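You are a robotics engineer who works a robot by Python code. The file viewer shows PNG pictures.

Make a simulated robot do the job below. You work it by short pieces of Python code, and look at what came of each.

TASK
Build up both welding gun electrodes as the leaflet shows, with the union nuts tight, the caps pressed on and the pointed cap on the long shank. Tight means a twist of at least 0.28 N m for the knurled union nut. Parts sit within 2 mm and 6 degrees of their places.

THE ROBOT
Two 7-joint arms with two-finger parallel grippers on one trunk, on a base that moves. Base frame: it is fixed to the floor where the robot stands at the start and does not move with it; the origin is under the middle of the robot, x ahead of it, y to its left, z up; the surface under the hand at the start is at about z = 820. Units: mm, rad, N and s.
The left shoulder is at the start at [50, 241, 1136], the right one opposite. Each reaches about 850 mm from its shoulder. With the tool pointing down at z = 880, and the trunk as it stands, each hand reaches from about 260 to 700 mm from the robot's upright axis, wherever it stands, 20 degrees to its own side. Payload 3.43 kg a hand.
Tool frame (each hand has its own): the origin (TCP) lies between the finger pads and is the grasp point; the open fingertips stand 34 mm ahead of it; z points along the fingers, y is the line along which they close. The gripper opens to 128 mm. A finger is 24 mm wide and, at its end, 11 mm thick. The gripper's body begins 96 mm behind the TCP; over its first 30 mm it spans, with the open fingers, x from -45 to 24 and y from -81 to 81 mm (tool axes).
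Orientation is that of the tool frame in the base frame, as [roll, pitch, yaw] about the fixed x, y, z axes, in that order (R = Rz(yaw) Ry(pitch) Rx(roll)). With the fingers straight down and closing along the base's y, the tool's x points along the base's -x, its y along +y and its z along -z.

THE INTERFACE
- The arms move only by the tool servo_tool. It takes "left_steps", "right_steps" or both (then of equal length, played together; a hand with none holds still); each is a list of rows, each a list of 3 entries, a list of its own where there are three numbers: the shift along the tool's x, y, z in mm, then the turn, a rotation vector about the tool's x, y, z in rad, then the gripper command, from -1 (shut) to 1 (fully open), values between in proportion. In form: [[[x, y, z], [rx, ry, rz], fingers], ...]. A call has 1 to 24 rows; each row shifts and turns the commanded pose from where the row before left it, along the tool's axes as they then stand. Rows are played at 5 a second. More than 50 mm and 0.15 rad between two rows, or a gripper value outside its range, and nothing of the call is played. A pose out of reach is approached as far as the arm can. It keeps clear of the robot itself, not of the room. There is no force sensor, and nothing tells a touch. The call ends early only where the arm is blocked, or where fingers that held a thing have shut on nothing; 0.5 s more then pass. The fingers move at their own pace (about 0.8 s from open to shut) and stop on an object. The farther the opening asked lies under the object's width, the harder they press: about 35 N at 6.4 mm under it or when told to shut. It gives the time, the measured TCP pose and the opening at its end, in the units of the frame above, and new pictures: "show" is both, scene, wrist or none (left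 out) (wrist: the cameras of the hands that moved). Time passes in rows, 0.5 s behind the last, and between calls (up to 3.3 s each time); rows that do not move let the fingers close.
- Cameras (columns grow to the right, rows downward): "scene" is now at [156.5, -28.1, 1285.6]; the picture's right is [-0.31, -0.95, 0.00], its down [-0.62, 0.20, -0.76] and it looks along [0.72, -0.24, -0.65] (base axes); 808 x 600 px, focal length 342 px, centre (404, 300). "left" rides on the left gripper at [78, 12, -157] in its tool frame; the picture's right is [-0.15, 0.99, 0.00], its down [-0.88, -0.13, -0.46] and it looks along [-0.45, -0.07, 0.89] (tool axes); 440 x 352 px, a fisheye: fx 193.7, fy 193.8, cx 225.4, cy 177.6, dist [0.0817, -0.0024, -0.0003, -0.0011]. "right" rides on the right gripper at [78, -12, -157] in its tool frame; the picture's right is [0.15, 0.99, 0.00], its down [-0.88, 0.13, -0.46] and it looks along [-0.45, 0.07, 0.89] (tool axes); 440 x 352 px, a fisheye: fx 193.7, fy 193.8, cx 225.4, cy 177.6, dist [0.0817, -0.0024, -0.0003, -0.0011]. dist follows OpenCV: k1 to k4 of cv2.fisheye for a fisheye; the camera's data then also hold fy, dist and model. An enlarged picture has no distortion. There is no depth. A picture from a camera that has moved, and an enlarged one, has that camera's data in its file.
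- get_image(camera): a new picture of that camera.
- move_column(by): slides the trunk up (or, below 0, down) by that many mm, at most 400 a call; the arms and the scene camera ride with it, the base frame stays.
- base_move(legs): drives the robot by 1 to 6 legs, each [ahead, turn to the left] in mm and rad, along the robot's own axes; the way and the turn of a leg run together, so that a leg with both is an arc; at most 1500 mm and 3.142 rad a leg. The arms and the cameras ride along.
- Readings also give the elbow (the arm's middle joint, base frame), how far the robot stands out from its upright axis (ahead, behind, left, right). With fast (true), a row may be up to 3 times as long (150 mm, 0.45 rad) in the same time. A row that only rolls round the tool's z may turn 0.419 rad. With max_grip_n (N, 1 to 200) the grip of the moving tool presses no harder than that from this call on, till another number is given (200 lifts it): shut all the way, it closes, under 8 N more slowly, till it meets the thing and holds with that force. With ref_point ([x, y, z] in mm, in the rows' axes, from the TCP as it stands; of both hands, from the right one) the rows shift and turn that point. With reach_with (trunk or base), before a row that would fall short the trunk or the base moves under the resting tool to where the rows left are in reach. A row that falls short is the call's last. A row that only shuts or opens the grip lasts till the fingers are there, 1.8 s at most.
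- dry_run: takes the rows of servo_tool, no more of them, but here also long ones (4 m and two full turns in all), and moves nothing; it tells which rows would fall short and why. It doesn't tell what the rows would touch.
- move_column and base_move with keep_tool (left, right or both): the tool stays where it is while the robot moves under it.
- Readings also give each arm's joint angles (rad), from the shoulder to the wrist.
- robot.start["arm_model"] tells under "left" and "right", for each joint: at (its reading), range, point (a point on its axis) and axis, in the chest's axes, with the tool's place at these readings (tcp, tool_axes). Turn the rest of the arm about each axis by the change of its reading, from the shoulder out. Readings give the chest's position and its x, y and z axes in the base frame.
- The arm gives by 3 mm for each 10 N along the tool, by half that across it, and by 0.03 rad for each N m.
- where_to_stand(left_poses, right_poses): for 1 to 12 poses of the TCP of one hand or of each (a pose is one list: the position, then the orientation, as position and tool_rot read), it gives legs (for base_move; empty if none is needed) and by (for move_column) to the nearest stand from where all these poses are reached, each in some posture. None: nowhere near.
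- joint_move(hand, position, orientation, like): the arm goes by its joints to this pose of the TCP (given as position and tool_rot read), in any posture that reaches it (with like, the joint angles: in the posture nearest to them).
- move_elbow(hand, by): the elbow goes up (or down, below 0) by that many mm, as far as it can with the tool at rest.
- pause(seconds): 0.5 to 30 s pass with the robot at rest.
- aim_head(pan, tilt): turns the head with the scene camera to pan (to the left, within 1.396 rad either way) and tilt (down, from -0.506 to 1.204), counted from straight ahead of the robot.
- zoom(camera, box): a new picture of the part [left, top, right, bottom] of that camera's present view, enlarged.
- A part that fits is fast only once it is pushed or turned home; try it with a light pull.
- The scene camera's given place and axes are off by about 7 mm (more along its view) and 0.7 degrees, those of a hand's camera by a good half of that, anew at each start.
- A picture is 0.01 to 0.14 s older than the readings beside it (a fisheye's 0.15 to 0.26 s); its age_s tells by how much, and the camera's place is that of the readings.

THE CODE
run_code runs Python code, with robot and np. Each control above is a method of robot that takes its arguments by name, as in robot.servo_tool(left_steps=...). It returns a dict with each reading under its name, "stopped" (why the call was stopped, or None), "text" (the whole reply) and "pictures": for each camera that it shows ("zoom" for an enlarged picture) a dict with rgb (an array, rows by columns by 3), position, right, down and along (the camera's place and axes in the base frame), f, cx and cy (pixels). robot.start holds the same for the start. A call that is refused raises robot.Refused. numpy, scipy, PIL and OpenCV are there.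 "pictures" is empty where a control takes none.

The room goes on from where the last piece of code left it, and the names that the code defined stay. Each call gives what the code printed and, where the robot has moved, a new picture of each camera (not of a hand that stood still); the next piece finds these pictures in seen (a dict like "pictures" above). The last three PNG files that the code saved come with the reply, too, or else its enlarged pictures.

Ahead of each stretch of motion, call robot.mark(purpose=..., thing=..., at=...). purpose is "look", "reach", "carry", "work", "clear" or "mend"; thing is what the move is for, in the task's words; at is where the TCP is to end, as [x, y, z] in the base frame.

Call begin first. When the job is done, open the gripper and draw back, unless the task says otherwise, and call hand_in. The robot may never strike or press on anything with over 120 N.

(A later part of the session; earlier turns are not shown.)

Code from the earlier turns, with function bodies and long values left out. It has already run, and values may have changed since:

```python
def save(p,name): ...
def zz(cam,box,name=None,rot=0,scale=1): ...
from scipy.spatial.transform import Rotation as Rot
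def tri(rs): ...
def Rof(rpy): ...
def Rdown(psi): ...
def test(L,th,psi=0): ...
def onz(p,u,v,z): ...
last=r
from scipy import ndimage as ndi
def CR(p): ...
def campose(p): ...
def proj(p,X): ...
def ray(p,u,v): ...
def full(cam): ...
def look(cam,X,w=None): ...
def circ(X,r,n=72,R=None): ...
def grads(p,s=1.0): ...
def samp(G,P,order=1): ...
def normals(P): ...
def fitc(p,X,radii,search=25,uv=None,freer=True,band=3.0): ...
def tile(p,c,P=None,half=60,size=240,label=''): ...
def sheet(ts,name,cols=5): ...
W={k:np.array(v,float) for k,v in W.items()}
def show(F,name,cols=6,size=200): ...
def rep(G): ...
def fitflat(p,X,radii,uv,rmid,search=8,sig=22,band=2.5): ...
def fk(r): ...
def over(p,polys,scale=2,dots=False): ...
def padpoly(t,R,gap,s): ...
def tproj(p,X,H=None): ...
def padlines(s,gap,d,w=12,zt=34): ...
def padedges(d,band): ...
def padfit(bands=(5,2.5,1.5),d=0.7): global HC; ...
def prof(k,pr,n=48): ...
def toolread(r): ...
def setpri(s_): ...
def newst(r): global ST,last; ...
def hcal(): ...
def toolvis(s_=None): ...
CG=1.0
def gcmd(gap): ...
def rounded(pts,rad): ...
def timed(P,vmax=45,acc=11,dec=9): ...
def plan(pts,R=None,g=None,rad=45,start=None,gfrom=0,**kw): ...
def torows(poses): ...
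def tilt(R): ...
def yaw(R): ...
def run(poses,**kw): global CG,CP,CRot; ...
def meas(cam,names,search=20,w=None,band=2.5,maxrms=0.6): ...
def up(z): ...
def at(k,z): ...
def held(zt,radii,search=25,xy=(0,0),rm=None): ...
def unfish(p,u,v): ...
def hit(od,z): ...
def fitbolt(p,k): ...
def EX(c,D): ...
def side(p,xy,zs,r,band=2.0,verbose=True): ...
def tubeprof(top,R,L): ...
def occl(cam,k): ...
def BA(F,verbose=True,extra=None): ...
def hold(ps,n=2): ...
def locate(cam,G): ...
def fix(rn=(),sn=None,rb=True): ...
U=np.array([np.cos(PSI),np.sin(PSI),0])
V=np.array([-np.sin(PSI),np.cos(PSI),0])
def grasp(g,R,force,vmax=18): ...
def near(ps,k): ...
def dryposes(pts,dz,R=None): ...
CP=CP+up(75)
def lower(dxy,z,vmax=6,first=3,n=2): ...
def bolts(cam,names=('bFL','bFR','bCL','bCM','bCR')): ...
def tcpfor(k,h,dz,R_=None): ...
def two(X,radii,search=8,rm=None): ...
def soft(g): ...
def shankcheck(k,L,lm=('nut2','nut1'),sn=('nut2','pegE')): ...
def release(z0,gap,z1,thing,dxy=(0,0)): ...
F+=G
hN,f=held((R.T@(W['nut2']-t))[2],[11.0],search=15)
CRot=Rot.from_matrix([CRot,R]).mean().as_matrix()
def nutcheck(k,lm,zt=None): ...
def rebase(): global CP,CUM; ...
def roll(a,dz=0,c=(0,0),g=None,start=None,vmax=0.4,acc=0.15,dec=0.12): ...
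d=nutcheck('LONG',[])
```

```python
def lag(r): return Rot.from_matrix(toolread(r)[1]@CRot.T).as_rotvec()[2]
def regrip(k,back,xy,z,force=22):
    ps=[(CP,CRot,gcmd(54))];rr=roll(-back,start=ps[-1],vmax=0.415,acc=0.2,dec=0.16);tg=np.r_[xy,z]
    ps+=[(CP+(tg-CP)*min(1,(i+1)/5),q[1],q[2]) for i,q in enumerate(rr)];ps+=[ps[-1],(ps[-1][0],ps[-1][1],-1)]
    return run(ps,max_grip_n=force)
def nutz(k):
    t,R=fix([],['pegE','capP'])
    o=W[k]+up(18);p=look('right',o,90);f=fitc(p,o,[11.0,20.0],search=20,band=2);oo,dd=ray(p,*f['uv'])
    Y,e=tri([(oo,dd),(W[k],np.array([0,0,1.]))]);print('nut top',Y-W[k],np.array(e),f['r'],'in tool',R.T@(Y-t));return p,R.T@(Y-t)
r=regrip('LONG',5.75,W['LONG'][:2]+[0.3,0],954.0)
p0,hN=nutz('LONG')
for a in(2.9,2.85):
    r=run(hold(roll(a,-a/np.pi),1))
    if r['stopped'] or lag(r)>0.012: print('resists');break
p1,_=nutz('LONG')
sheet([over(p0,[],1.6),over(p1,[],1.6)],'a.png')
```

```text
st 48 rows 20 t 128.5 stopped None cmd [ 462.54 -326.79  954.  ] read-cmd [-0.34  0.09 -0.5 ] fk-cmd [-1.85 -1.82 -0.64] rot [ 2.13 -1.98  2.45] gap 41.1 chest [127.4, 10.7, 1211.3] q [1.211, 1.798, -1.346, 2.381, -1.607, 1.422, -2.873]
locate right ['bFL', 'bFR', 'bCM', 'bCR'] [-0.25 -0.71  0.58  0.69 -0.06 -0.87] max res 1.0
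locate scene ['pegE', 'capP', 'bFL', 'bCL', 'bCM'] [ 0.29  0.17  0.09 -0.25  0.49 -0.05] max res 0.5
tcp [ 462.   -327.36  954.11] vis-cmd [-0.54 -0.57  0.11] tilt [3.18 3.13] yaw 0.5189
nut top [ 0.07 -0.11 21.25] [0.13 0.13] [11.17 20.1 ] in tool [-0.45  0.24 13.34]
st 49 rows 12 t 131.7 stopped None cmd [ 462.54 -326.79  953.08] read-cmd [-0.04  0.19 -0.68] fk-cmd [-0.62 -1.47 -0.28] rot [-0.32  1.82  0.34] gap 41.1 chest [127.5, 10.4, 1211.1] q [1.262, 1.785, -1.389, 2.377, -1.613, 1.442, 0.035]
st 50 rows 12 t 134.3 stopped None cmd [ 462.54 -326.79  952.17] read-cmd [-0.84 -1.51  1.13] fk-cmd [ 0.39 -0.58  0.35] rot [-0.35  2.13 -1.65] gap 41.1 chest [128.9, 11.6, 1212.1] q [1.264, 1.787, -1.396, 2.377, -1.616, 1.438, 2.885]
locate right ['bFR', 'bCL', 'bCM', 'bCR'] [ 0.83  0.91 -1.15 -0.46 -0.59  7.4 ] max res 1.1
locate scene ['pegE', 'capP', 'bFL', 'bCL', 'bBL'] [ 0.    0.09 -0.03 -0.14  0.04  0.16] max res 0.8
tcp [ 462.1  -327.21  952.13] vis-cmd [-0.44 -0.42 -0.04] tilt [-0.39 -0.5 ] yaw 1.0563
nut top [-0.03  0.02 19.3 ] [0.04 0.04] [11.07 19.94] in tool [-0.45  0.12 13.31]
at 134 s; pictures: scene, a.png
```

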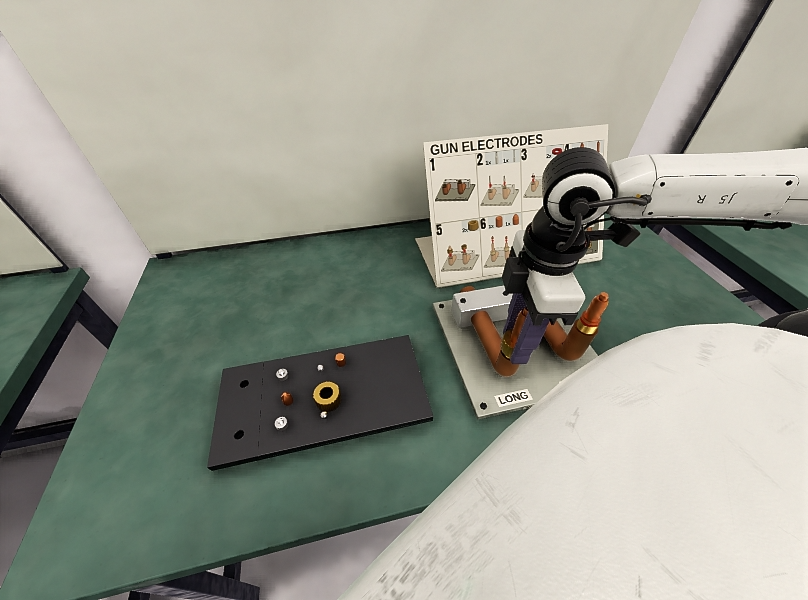

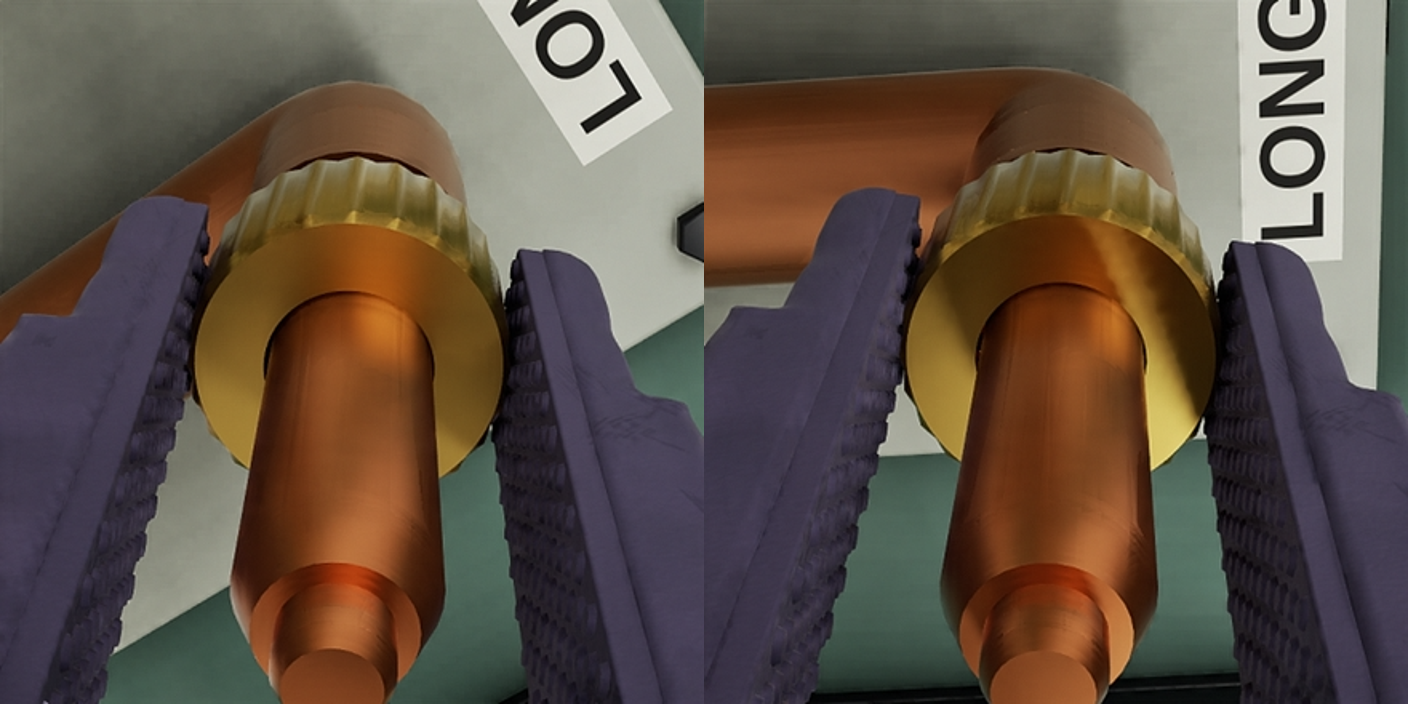

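```python
r=regrip('LONG',5.75,W['LONG'][:2]+[0.6,0.3],952.4)
p0,hN=nutz('LONG')
for a in(2.9,2.85):
    r=run(hold(roll(a,-a/3.0),1))
    if r['stopped'] or lag(r)>0.012: print('resists');break
p1,_=nutz('LONG')
sheet([over(p0,[],1.6),over(p1,[],1.6)],'a.png')
```

```text
st 51 rows 20 t 140.1 stopped None cmd [ 462.84 -326.49  952.4 ] read-cmd [1.26 0.19 1.8 ] fk-cmd [1.87 0.85 1.99] rot [ 1.16 -5.25  1.6 ] gap 41.5 chest [128.8, 12.1, 1212.0] q [1.267, 1.785, -1.391, 2.379, -1.616, 1.438, -2.864]
locate right ['bFL', 'bFR', 'bCM', 'bCR'] [-0.    0.45  0.   -0.65  1.35 -1.34] max res 0.7
locate scene ['pegE', 'capP', 'bFL', 'bCL', 'bCM'] [ 0.28  0.33  0.17 -0.46  0.61 -0.27] max res 0.9
tcp [ 463.95 -326.04  954.09] vis-cmd [1.1  0.45 1.69] tilt [5.05 0.82] yaw 0.5176
nut top [ 0.02 -0.02 19.57] [0.03 0.03] [11.09 19.96] in tool [ 1.92  0.19 14.98]
st 52 rows 12 t 142.7 stopped None cmd [ 462.84 -326.49  951.43] read-cmd [-3.24 -1.51  0.87] fk-cmd [-1.49 -2.21  1.47] rot [-5.89  8.88 -1.72] gap 41.0 chest [127.3, 11.8, 1212.1] q [1.281, 1.782, -1.41, 2.372, -1.616, 1.452, 0.035]
st 53 rows 12 t 145.2 stopped None cmd [ 462.84 -326.49  950.48] read-cmd [0.66 1.19 2.62] fk-cmd [-0.27  1.66  0.72] rot [4.74 0.77 2.71] gap 41.0 chest [127.2, 12.4, 1211.1] q [1.258, 1.782, -1.393, 2.374, -1.614, 1.431, 2.882]
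locate right ['bFR', 'bCL', 'bCM', 'bCR'] [ 0.16 -0.02 -0.93 -1.31 -0.35  6.29] max res 1.4
locate scene ['pegE', 'capP', 'bFL', 'bCL'] [ 0.27  0.15  0.11 -0.19  0.54  0.02] max res 0.6
tcp [ 463.27 -325.31  952.09] vis-cmd [0.42 1.17 1.6 ] tilt [0.7  3.75] yaw 1.0595
nut top [ 0.02 -0.01 17.39] [0.02 0.02] [10.96 19.74] in tool [ 1.84  0.13 15.17]
at 145 s; pictures: scene, a.png
```

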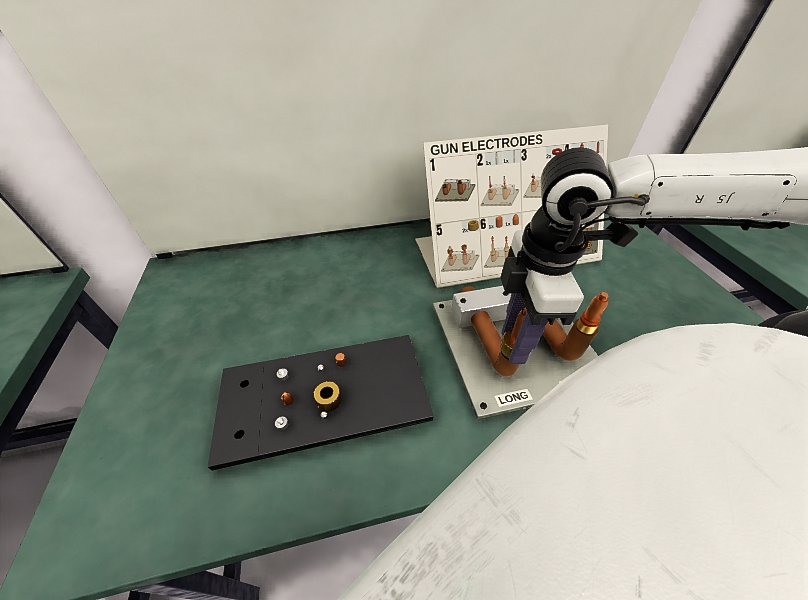

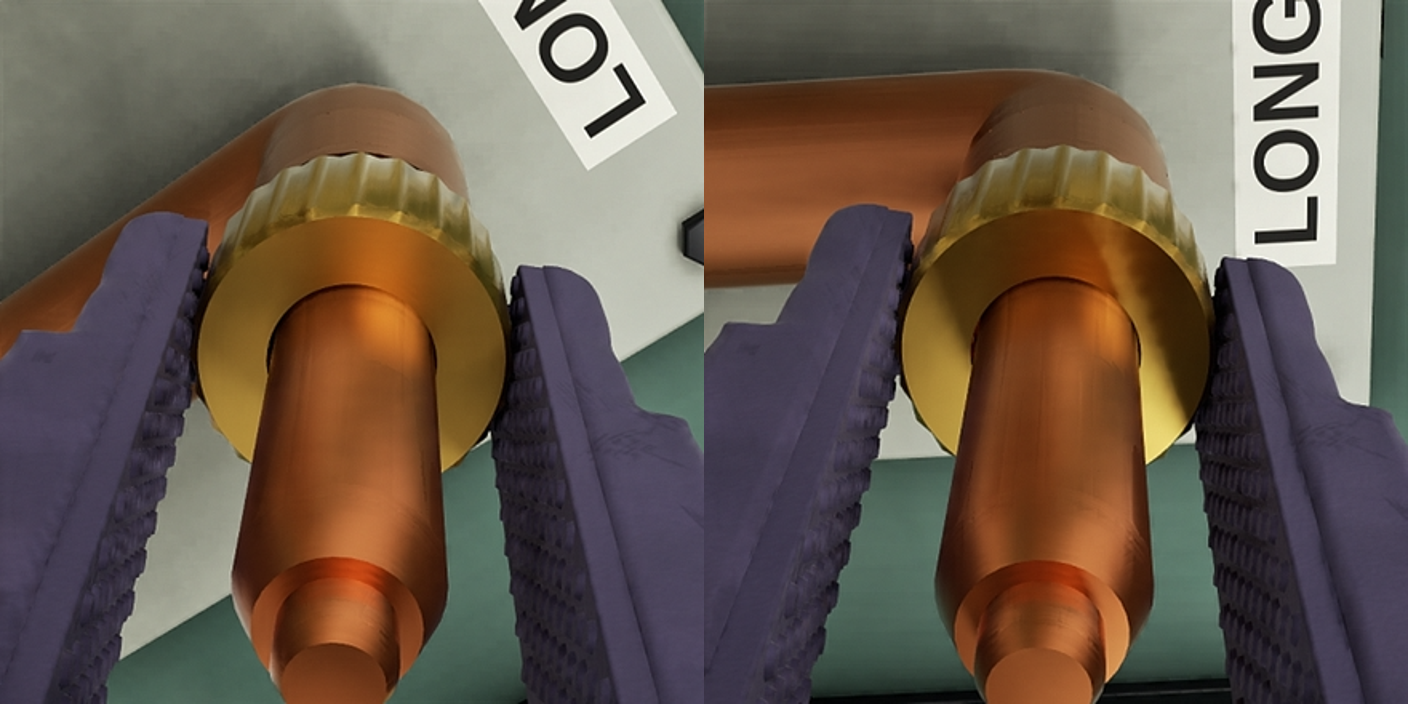

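```python
r=regrip('LONG',5.75,W['LONG'][:2]+[0.2,0.0],949.8)
p0,hN=nutz('LONG')
ims=[over(p0,[],1.2)]
for a in(1.95,1.9,1.9):
    r=run(hold(roll(a,-a/3.0,hN),1))
    p1,_=nutz('LONG');ims.append(over(p1,[],1.2))
    if r['stopped'] or lag(r)>0.008: print('resists');break
sheet(ims,'a.png',2)
```

```text
st 54 rows 20 t 151.6 stopped None cmd [ 462.44 -326.79  949.8 ] read-cmd [1.26 1.49 3.  ] fk-cmd [0.34 0.54 2.05] rot [-2.3   0.57 -4.37] gap 41.0 chest [127.3, 12.1, 1211.6] q [1.281, 1.78, -1.412, 2.375, -1.621, 1.442, -2.859]
locate right ['bFL', 'bFR', 'bCM', 'bCR'] [-0.49 -1.28 -0.28  0.1   0.4   0.7 ] max res 0.7
locate scene ['pegE', 'capP', 'bFL', 'bCL', 'bCM', 'bBL'] [-0.13  0.21 -0.08 -0.18 -0.15  0.  ] max res 1.9
tcp [ 463.12 -326.52  952.49] vis-cmd [0.67 0.27 2.69] tilt [ 0.18 -1.9 ] yaw 0.5137
nut top [ 0.04 -0.05 17.51] [0.07 0.07] [10.97 19.76] in tool [ 0.88  0.16 15.46]
st 55 rows 9 t 153.5 stopped None cmd [ 461.57 -327.97  949.15] read-cmd [ 1.53 -0.03  2.45] fk-cmd [ 1.16 -0.14  2.27] rot [-1.    2.59  0.79] gap 41.0 chest [127.8, 12.3, 1211.8] q [1.253, 1.787, -1.391, 2.372, -1.618, 1.433, -0.922]
locate right ['bFL', 'bFR', 'bCL'] [-1.65 -0.24  0.22  0.76  0.01  9.54] max res 0.9
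locate scene ['pegE', 'capP', 'bFL', 'bCL', 'bBL'] [ 0.15  0.15 -0.02 -0.21  0.27  0.06] max res 0.8
tcp [ 462.18 -327.96  951.76] vis-cmd [0.61 0.01 2.61] tilt [-1.45  0.06] yaw -1.4224
nut top [-0.09 -0.02 17.34] [0.09 0.09] [10.92 19.71] in tool [ 1.14  0.16 14.89]
st 56 rows 9 t 155.4 stopped None cmd [ 460.78 -326.76  948.51] read-cmd [-0.08 -0.74  2.69] fk-cmd [-0.9  -0.34  2.29] rot [1.58 0.4  2.  ] gap 41.0 chest [125.9, 12.6, 1211.3] q [1.243, 1.791, -1.384, 2.377, -1.618, 1.426, 0.979]
locate right ['bFL', 'bCM'] [ 0.8   4.29  0.01  0.61 -0.3  46.78] max res 0.1
locate scene ['pegE', 'capP', 'bFL', 'bBL'] [-0.08  0.03 -0.04 -0.09 -0.19  0.36] max res 1.2
tcp [ 461.22 -326.76  951.19] vis-cmd [ 0.44 -0.    2.67] tilt [0.94 2.54] yaw 2.9993
nut top [-0.01 -0.08 16.47] [0.08 0.08] [10.88 19.63] in tool [ 1.02 -0.   15.19]
st 57 rows 9 t 157.4 stopped None cmd [ 462.18 -326.4   947.88] read-cmd [ 0.22 -0.7   3.62] fk-cmd [-1.67  0.73  2.27] rot [-1.55  0.25 -0.25] gap 41.0 chest [126.2, 12.3, 1211.0] q [1.236, 1.784, -1.377, 2.379, -1.621, 1.428, 2.89]
locate right ['bFR', 'bCL', 'bCM', 'bCR'] [ 1.64  0.38 -0.91 -0.87 -1.61 24.93] max res 1.7
locate scene ['pegE', 'capP', 'bFL', 'bCL'] [ 0.22  0.17  0.07 -0.09  0.4   0.16] max res 0.4
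tcp [ 462.51 -326.04  950.59] vis-cmd [0.34 0.36 2.7 ] tilt [ 2.55 -2.06] yaw 1.0752
nut top [-0.09  0.04 15.46] [0.1 0.1] [10.88 19.59] in tool [ 0.79  0.03 15.61]
at 157 s; pictures: scene, a.png
```

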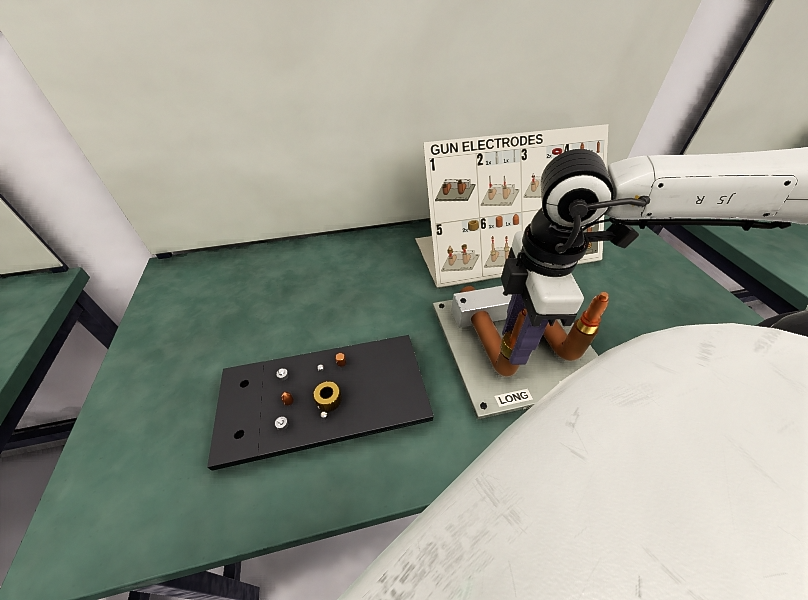

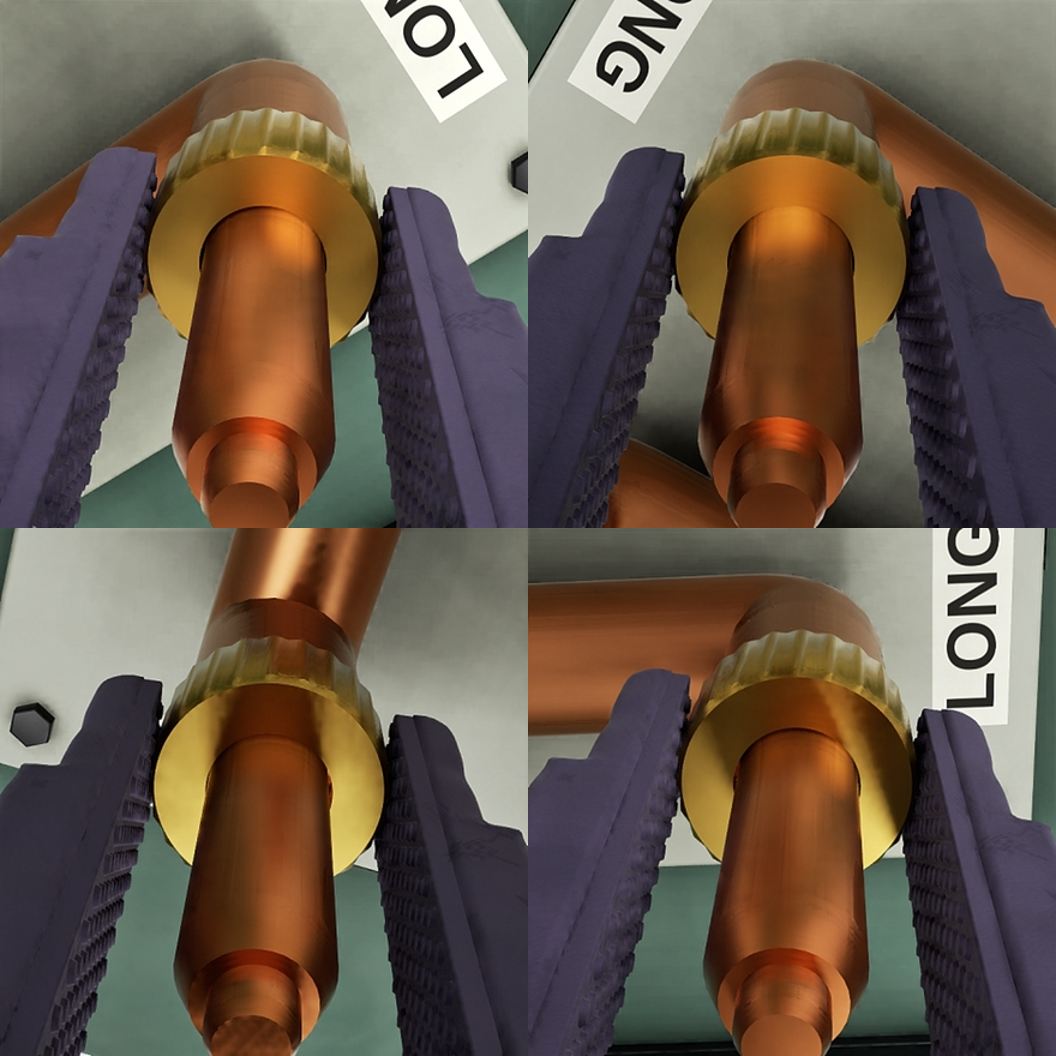

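```python
CP=CP+[0.3,0.3,2.0]
r=regrip('LONG',5.75,W['LONG'][:2]+[0.0,0.0],949.3)
p0,hN=nutz('LONG')
ims=[over(p0,[],1.2)]
for a in(2.0,1.0,1.0):
    r=run(hold(roll(a,-a/3.1,hN,vmax=0.3),2))
    p1,_=nutz('LONG');ims.append(over(p1,[],1.2))
    if r['stopped'] or lag(r)>0.007: print('resists');break
sheet(ims,'a.png',2)
```

```text
st 58 rows 20 t 162.9 stopped None cmd [ 462.24 -326.79  949.3 ] read-cmd [ 0.26 -1.31  0.7 ] fk-cmd [-1.74 -0.21 -0.71] rot [-0.18  4.35 -2.91] gap 41.3 chest [126.2, 12.4, 1211.5] q [1.258, 1.784, -1.405, 2.372, -1.623, 1.428, -2.866]
locate right ['bFL', 'bFR', 'bCM', 'bCR'] [-0.11  0.74 -0.67  1.51  0.02  0.55] max res 1.4
locate scene ['pegE', 'capP', 'bFL', 'bCL', 'bCM', 'bBL'] [-0.22  0.09 -0.1  -0.1  -0.29  0.13] max res 2.3
tcp [ 462.36 -327.09  949.39] vis-cmd [ 0.12 -0.3   0.09] tilt [-3.22  1.65] yaw 0.515
nut top [ 0.03 -0.04 15.72] [0.05 0.05] [10.88 19.6 ] in tool [-0.08  0.23 14.15]
st 59 rows 11 t 165.2 stopped None cmd [ 461.96 -326.49  948.65] read-cmd [ 0.04 -0.81 -0.65] fk-cmd [-1.35  0.1  -0.54] rot [-0.22 -1.21 -2.68] gap 41.3 chest [126.0, 12.3, 1211.2] q [1.241, 1.785, -1.391, 2.377, -1.628, 1.421, -0.86]
locate right ['bFL', 'bCL'] [-0.2   0.39  0.78 -0.25  0.26  2.91] max res 0.3
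locate scene ['pegE', 'capP', 'bFL', 'bCL'] [ 0.27  0.2   0.16 -0.18  0.52  0.  ] max res 0.7
tcp [ 461.99 -326.91  948.79] vis-cmd [ 0.03 -0.42  0.14] tilt [ 2.1  -0.15] yaw -1.4825
nut top [-0.04 -0.01 15.56] [0.04 0.04] [10.83 19.56] in tool [ 0.1   0.2  13.71]
st 60 rows 8 t 166.9 stopped None cmd [ 462.12 -326.32  948.33] read-cmd [ 0.98  0.52 -1.53] fk-cmd [-0.62  0.01 -1.61] rot [ 2.69 -2.42  7.45] gap 41.6 chest [126.4, 12.3, 1211.7] q [1.26, 1.784, -1.415, 2.375, -1.634, 1.417, 0.129]
locate right ['bFL', 'bCL', 'bCM', 'bCR'] [-0.55  0.01  0.47 -2.06 -0.07  1.92] max res 2.2
locate scene ['pegE', 'capP', 'bFL', 'bCL'] [ 0.22  0.11  0.1  -0.09  0.45  0.03] max res 0.6
tcp [ 462.66 -326.23  947.38] vis-cmd [ 0.55  0.09 -0.95] tilt [3.62 0.96] yaw -2.4733
nut top [-0.03  0.03 15.63] [0.05 0.05] [10.85 19.57] in tool [-0.72  0.12 12.22]
resists
at 167 s; pictures: scene, right, a.png
```

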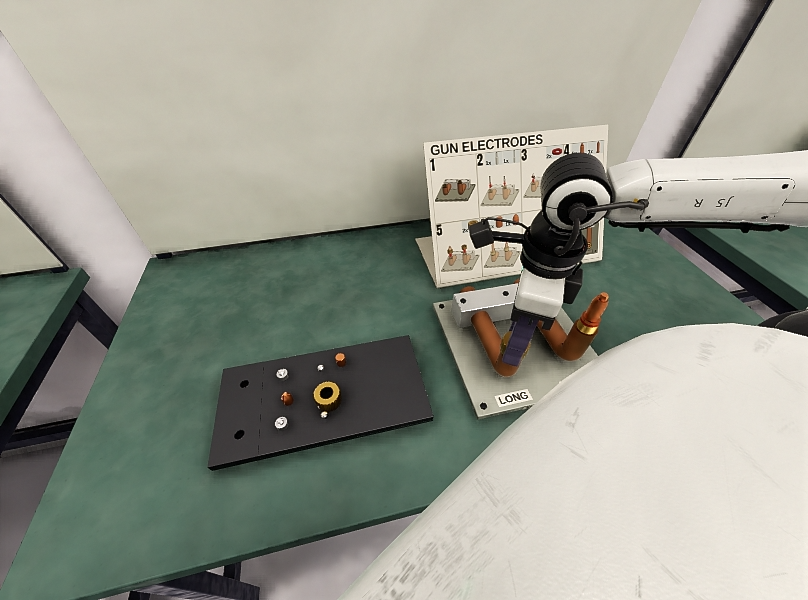

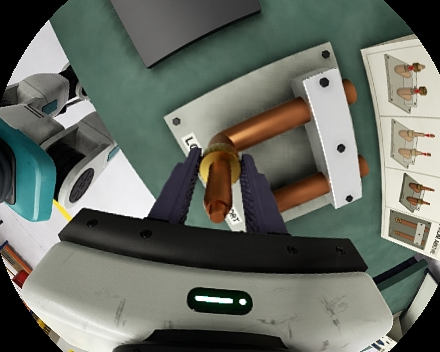

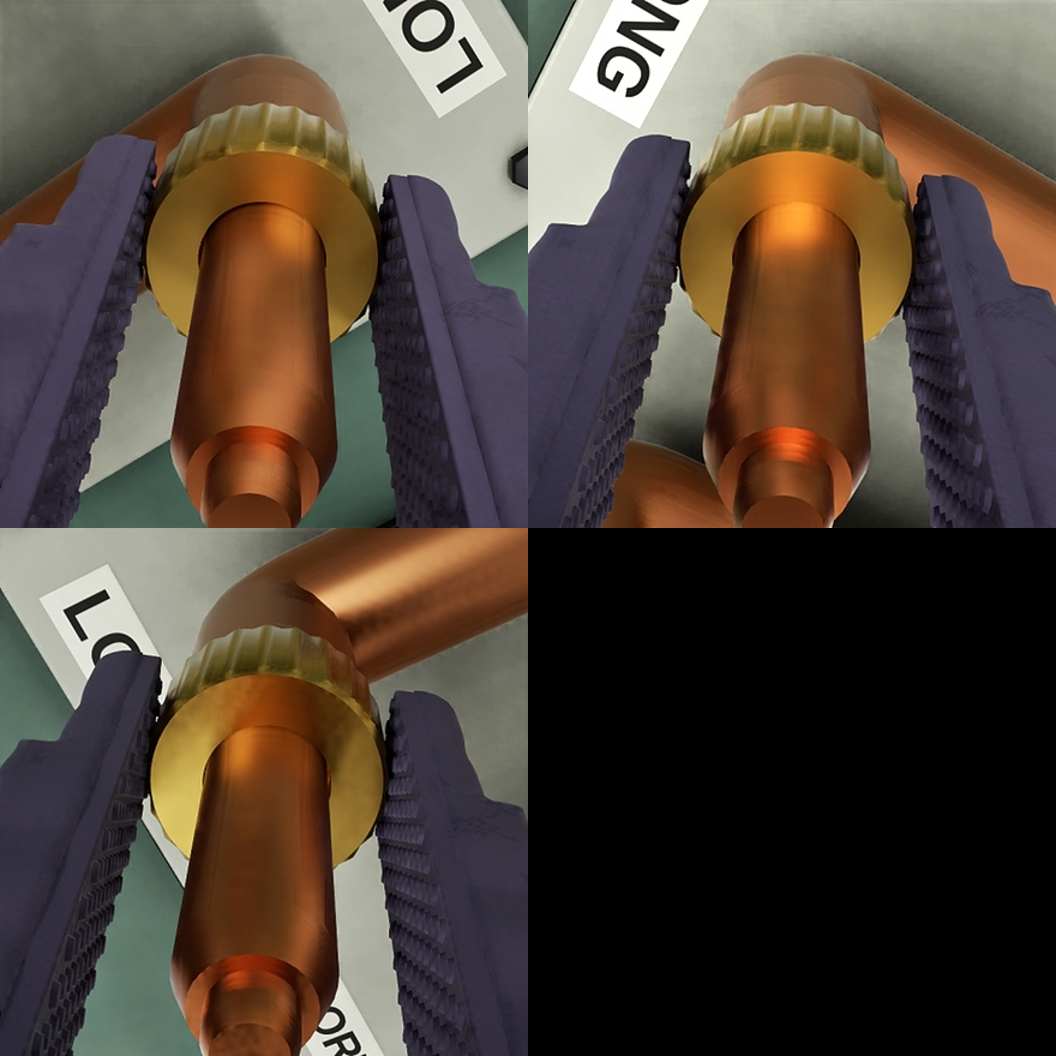

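```python
def knurl(p,k,zt=15.3):
    o,_=campose(p);az=np.arctan2(*(o-W[k])[1::-1]);a=az+np.linspace(-0.75,0.75,200);s=0
    for dz in(5,8,11,14,17,20):
        X=W[k]+np.c_[20.7*np.cos(a),20.7*np.sin(a),np.full(len(a),zt-dz)];v=np.log(samp(p['rgb'].astype(float),proj(p,X)).mean(-1)+5);s=s+np.abs(np.gradient(ndi.gaussian_filter1d(v,1)))
    s=(s-s.mean())*np.hanning(len(a));Ns=np.arange(16,32);A=np.array([np.sum(s*np.exp(1j*N*a)) for N in Ns]);i=np.abs(A).argmax()
    return Ns[i],{int(N):round(float(np.angle(A[j])/N),3) for j,N in enumerate(Ns) if N in(22,24)}
print(knurl(p1,'LONG'));pa=p1;sa=look('scene',W['LONG']+up(5));y0=yaw(toolvis()[1])
r=run([(CP,CRot,-1)]*2+hold(roll(0.35,0,_,vmax=0.08,acc=0.05,dec=0.05),2),max_grip_n=200)
p1,hN=nutz('LONG');print(knurl(p1,'LONG'),'turned',y0-yaw(toolvis()[1]),'lag vis',yaw(toolvis()[1])-yaw(CRot))
sb=look('scene',W['LONG']+up(5))
sheet([over(pa,[],1.4),over(p1,[],1.4)]+[tile(q,proj(q,W['LONG']+up(5))[0],None,half=110,size=616) for q in(sa,sb)],'a.png',2)
```

```text
(np.int64(24), {22: -0.021, 24: 0.05})
st 61 rows 10 t 169.0 stopped None cmd [ 462.27 -326.52  948.33] read-cmd [ 0.33  0.32 -1.73] fk-cmd [-1.36  0.16 -1.41] rot [-1.09 -1.37 21.98] gap 40.1 chest [126.3, 12.3, 1211.8] q [1.244, 1.785, -1.401, 2.377, -1.634, 1.415, 0.466]
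locate right ['bFL', 'bCL', 'bCM', 'bCR'] [-0.52  0.14  0.62 -1.75 -0.3   1.96] max res 2.3
locate scene ['pegE', 'capP', 'bFL', 'bCL'] [ 0.23  0.23  0.15 -0.19  0.54 -0.05] max res 0.7
tcp [ 462.19 -326.47  947.25] vis-cmd [-0.08  0.05 -1.08] tilt [ 2.82 -2.48] yaw -2.8087
nut top [-0.02  0.05 15.4 ] [0.05 0.05] [10.83 19.54] in tool [-0.08  0.22 12.33]
(np.int64(23), {22: -0.082, 24: -0.032}) turned 0.3354289253546554 lag vis 0.02394730728242278
at 169 s; pictures: scene, right, a.png
```

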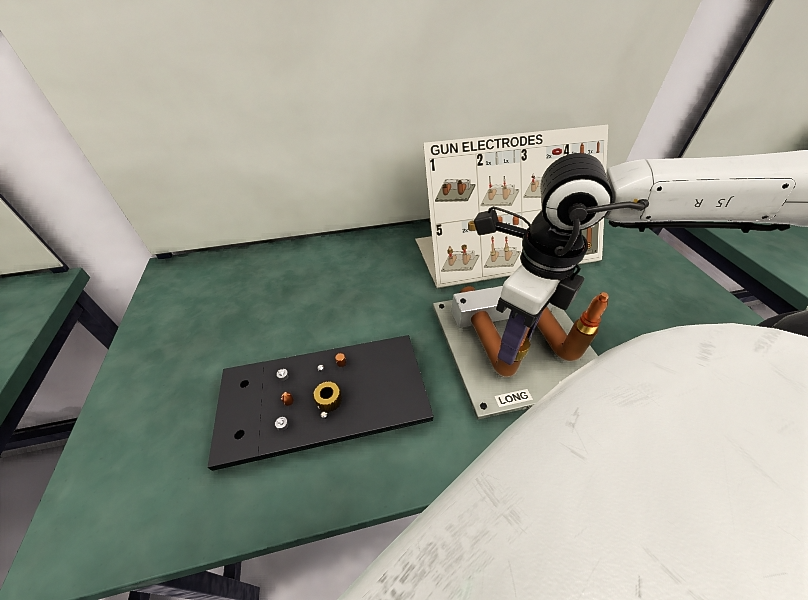

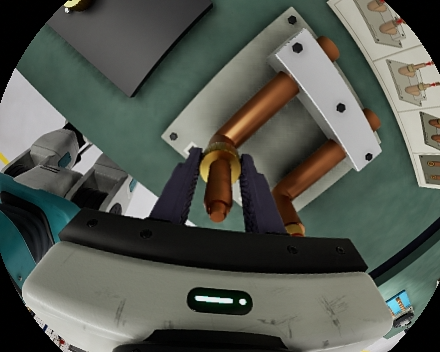

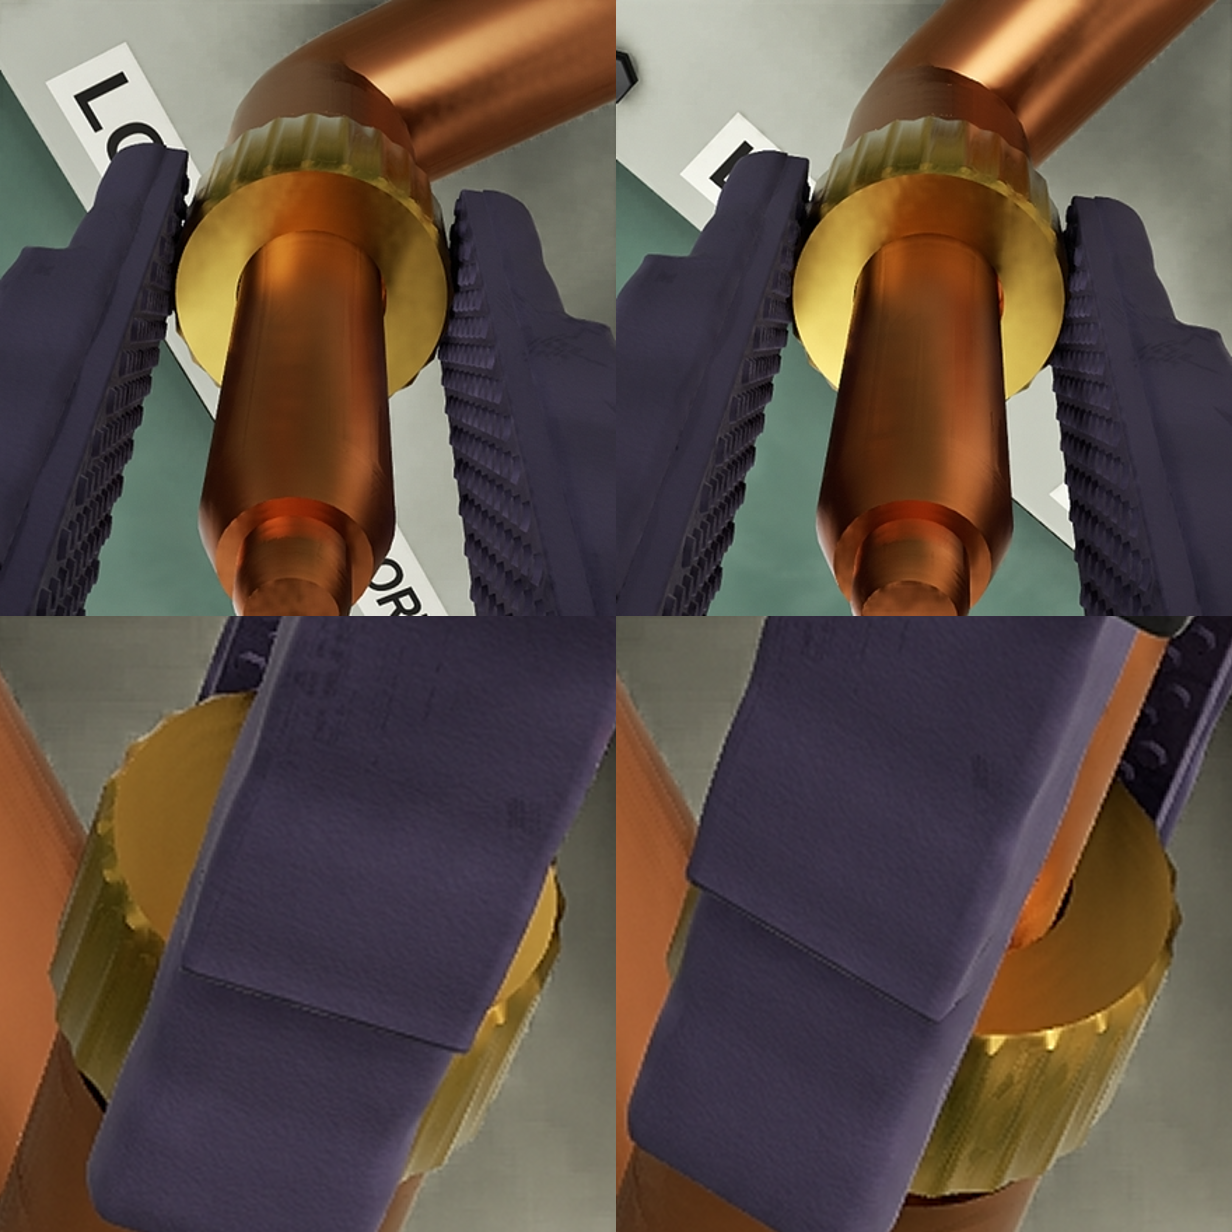

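```python
robot.mark(purpose="clear",thing="union nut",at=[float(CP[0]),float(CP[1]),1060.])
ps=[(CP,CRot,gcmd(60))]
a=plan([np.r_[CP[:2],1060]],start=ps[-1],acc=7,dec=9,vmax=22);n=len(a)
def spin(a,tot): 
    w=np.minimum(np.minimum(np.arange(1,n+1),np.arange(n,0,-1)),2.);u=np.cumsum(w)/w.sum()
    return [(q[0],CRot@Rot.from_rotvec([0,0,-tot*x]).as_matrix(),q[2]) for q,x in zip(a,u)]
try: r=run(ps+spin(a,min(2.0,0.4*(n-1))))
except robot.Refused as e:
    print(e);r=run(ps+spin(a,0.148*(n-1)))
print(yaw(CRot),np.array(r['right_position'])-CP)
PS2=0.02
def evenyaw(ps,R1):
    n=len(ps);w=np.minimum(np.minimum(np.arange(1,n+1),np.arange(n,0,-1)),2.);u=np.cumsum(w)/w.sum();v=Rot.from_matrix(CRot.T@R1).as_rotvec()
    print('turn per row',np.linalg.norm(v)*2/w.sum())
    return [(q[0],CRot@Rot.from_rotvec(v*x).as_matrix(),q[2]) for q,x in zip(ps,u)]
robot.mark(purpose="reach",thing="union nut",at=list(W['nut1']+up(14)))
ps=hold(evenyaw(plan([at('nut1',1030),W['nut1']+up(41)],rad=80),Rdown(PS2)))
r=run(ps)
G=meas('right',['nut1','pegE','capP','capF'])+bolts('right',['bFL','bCL'])+meas('scene',['pegE','capF'])+bolts('scene',['bFL','bCL','bCM']);F+=G;BA(F,False,EX)
t,R=toolvis();print('vis-cmd',t-CP,tilt(R),yaw(R),'part in tool',R.T@(W['nut1']-t),W['nut1'],W['LONG'])
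pr=look('right',W['nut1'],100);over(pr,[circ(W['nut1'],11)],2,True).save('a.png')
over(look('scene',(W['LONG']+W['SHORT'])/2+up(30)),[circ(W['LONG']+up(87.5),4.63,24),circ(W['LONG']+up(15.3),20,48),circ(W['SHORT']+up(57.5),4.63,24)],1.5,True).save('b.png')
```

```text
row 3 steps farther than a row can; nothing moved
st 62 rows 9 t 171.6 stopped None cmd [ 462.27 -326.52 1060.  ] read-cmd [-1.67  0.82 -1.1 ] fk-cmd [-0.71  0.13 -0.61] rot [ 1.89 -2.74 -1.24] gap 60.0 chest [127.9, 12.1, 1212.7] q [1.459, 1.758, -1.133, 2.34, -1.325, 1.784, -0.536]
-1.7966840895150744 [-1.67  0.82 -1.1 ]
turn per row 0.1397449739958627
st 63 rows 16 t 174.8 stopped None cmd [572.67 -46.49 901.58] read-cmd [ 1.23 -1.31 -0.58] fk-cmd [ 1.66 -2.04 -0.73] rot [-0.69 -3.48 -1.28] gap 60.0 chest [127.8, 12.1, 1212.3] q [1.323, 0.667, -1.51, 1.869, -1.789, 1.539, -1.766]
rejected capP [-19.44   8.18] [2.34] 0.4999990619224372 0.5972222222222222
rejected capF [ 5.19 -0.64] [7.34] 0.7341880760509499 0.5972222222222222
rejected capF [1.31 6.9 ] [7.49] 0.6112664580268813 0.7222222222222222
BA rms 0.44 []
vis-cmd [ 1.07 -1.38 -0.61] [ 3.54 -1.05] 0.018983445842678626 part in tool [ 1.18  1.47 40.38] [572.67 -46.47 860.59] [ 462.24 -326.77  919.53]
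at 175 s; pictures: scene, right, a.png, b.png
```

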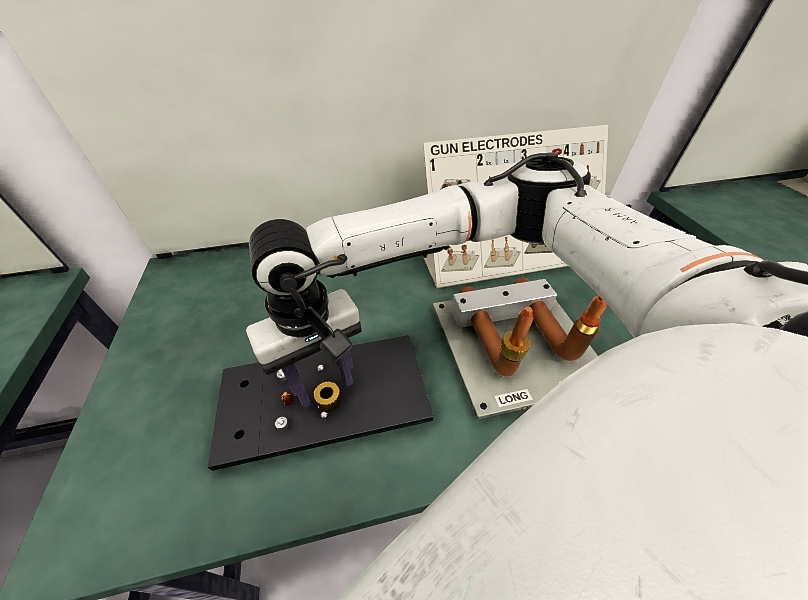

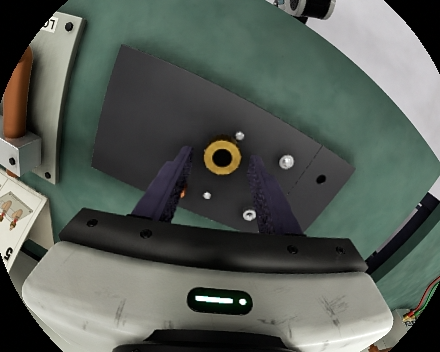

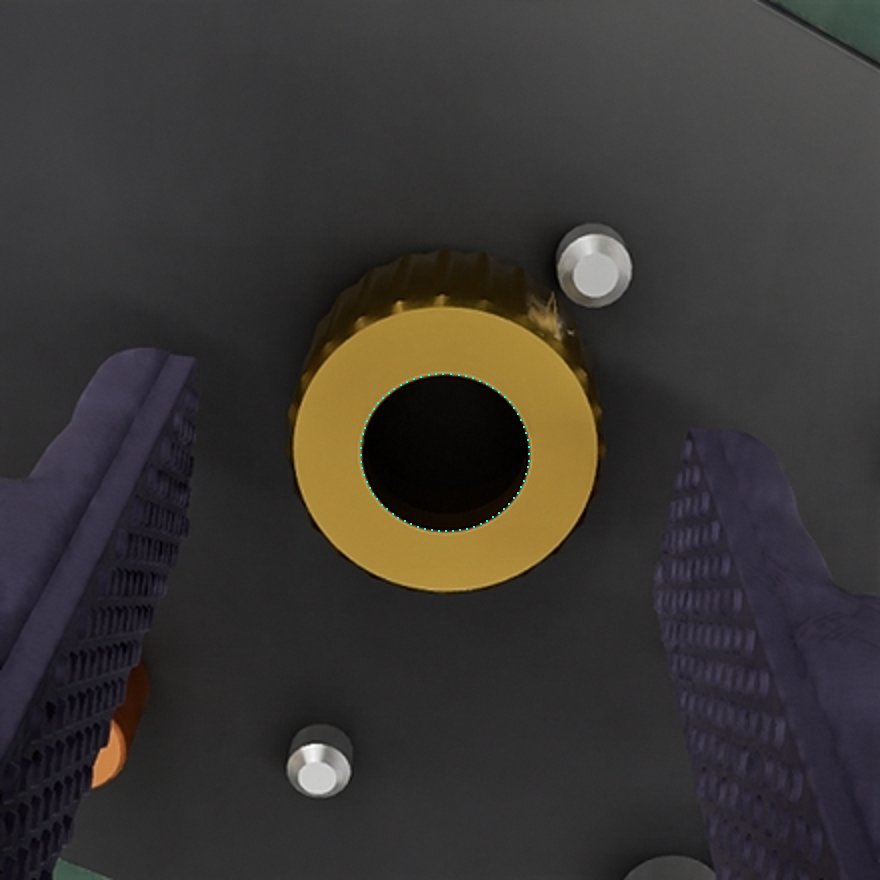

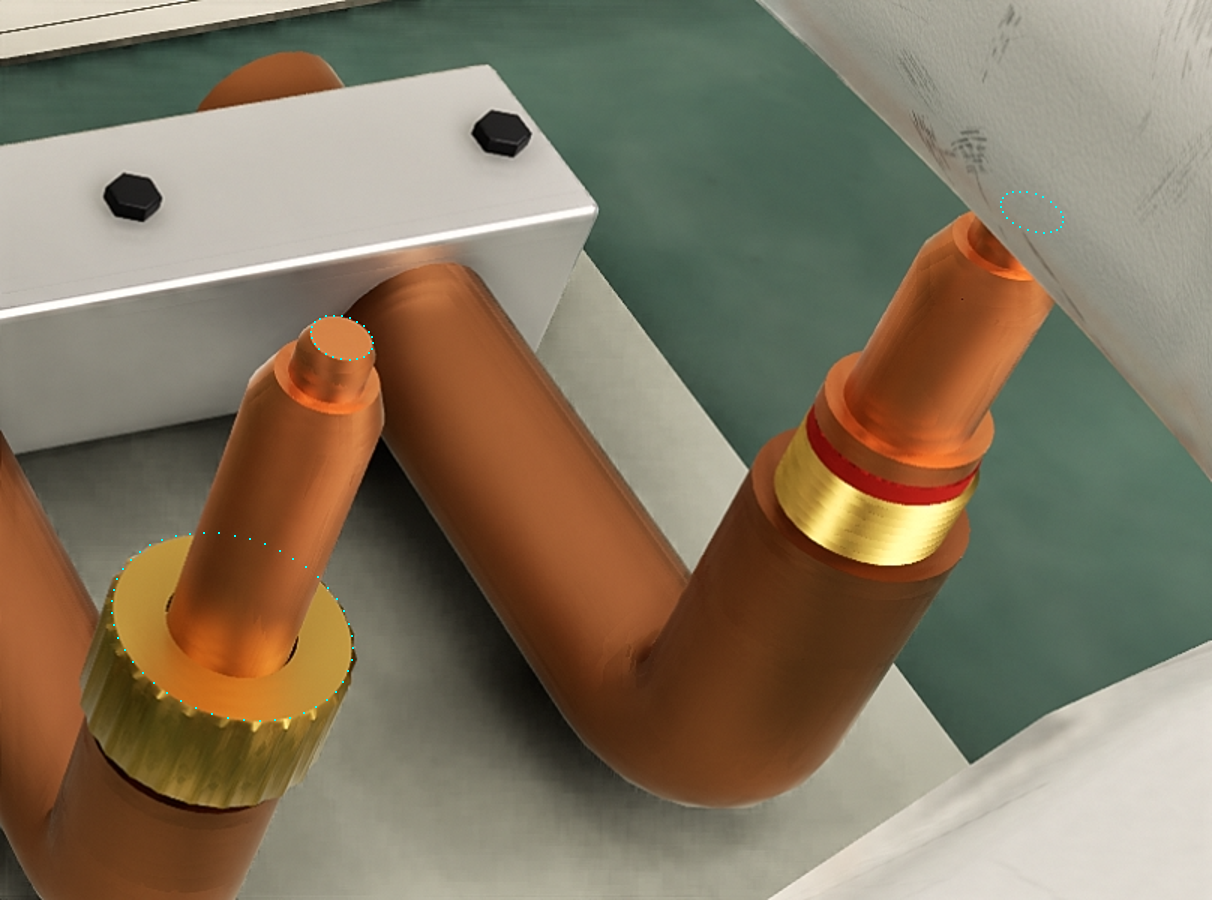

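```python
def rebase(k=1.0):
    global CP
    CP=CP+k*(toolvis()[0]-CP)
rebase(0.6);CRot=Rot.from_matrix([CRot,R]).mean().as_matrix()
r=grasp(W['nut1']-R@[0,0,15.0],CRot,35,vmax=12)
t,R=fix(['pegE','capF','capP'])
hN,f=held((R.T@(W['nut1']-t))[2],[11.0],search=15);print(R.T@(W['nut1']-t))
over(f['p'],[circ(t+R@hN,11)],1.5,True).save('c.png')
assert 39.5<r['right_finger_gap']<42 and abs(hN[0])<2.5
rebase(0.7)
e=tcpfor('SHORT',hN,57.5+18)+[1.2,0,0]
robot.mark(purpose="carry",thing="union nut",at=list(tcpfor('SHORT',hN,23.3)))
ps=hold(plan([np.r_[CP[:2],1000],e+up(40)+60*U+140*V,e+up(40),e],rad=[80,80,22]))
dr=robot.dry_run(right_steps=torows(ps))['text'];print(len(ps),near(ps,'LONG'),dr);assert dr.startswith('every')
r=run(ps)
d=nutcheck('SHORT',[])
Y,fs=two(W['LONG']+up(87.5),[4.63],search=10)
```

```text
st 64 rows 7 t 177.3 stopped None cmd [572.62 -46.45 875.59] read-cmd [-0.42  0.15  0.01] fk-cmd [-1.18 -0.49 -0.74] rot [-0.87 -1.45 -1.9 ] gap 41.2 chest [127.9, 12.1, 1212.3] q [1.279, 0.656, -1.538, 1.85, -1.836, 1.496, -1.765]
rejected capF [ -4.62 -14.93] [7.34] 0.5823070178241124 0.5694444444444444
numpy/_core/fromnumeric.py:3860: RuntimeWarning: Mean of empty slice.
  return _methods._mean(a, axis=axis, dtype=dtype,
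numpy/_core/_methods.py:144: RuntimeWarning: invalid value encountered in scalar divide
  ret = ret.dtype.type(ret / rcount)
rejected capP [ 19.7  -20.39] [2.52] nan 0.0
locate right ['pegE', 'bFL', 'bCL'] [-2.46 -0.72 -0.48 -0.18 -6.47 -2.98] max res 7.1
tcp [570.78 -47.29 875.63] vis-cmd [-1.84 -0.84  0.04] tilt [ 9.68 -1.6 ] yaw 0.0146
held [-1.76  0.14 15.06] uv [222.35 229.94] r [10.96] rms 0.08 1.0
[-1.76  0.82 15.06]
20 (np.float64(45.1), np.float64(1077.8)) every row is in reach
st 65 rows 20 t 181.5 stopped None cmd [ 425.55 -441.38 1040.04] read-cmd [ 0.95  0.38 -0.24] fk-cmd [ 0.7  -0.7   0.09] rot [-0.29  1.63 -1.39] gap 41.2 chest [127.5, 10.7, 1212.5] q [1.403, 2.119, -1.239, 2.208, -1.389, 1.67, -2.854]
locate right ['bFL', 'bFR', 'bCM'] [-0.29 -0.57 -0.11 -0.24  0.05  0.42] max res 0.9
locate scene ['pegE', 'capP', 'bFL', 'bCL', 'bCM'] [ 0.13  0.16  0.11 -0.14  0.33 -0.04] max res 0.4
tcp [ 426.2  -441.58 1039.68] vis-cmd [ 0.65 -0.2  -0.36] tilt [ 0.09 -1.05] yaw 0.0185
held [-1.79  0.14 15.06] uv [222.34 230.06] r [10.95] rms 0.08 0.9861111111111112
nut-SHORT [ 1.72 -0.18 75.13]
two: off [ 0.05  0.17 -0.13] miss [0.09 0.09] [(array([4.62]), np.float64(0.1), np.float64(1.0)), (array([4.63]), np.float64(0.16), np.float64(0.97))]
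at 182 s; pictures: scene, right, c.png, a.png, b.png
```

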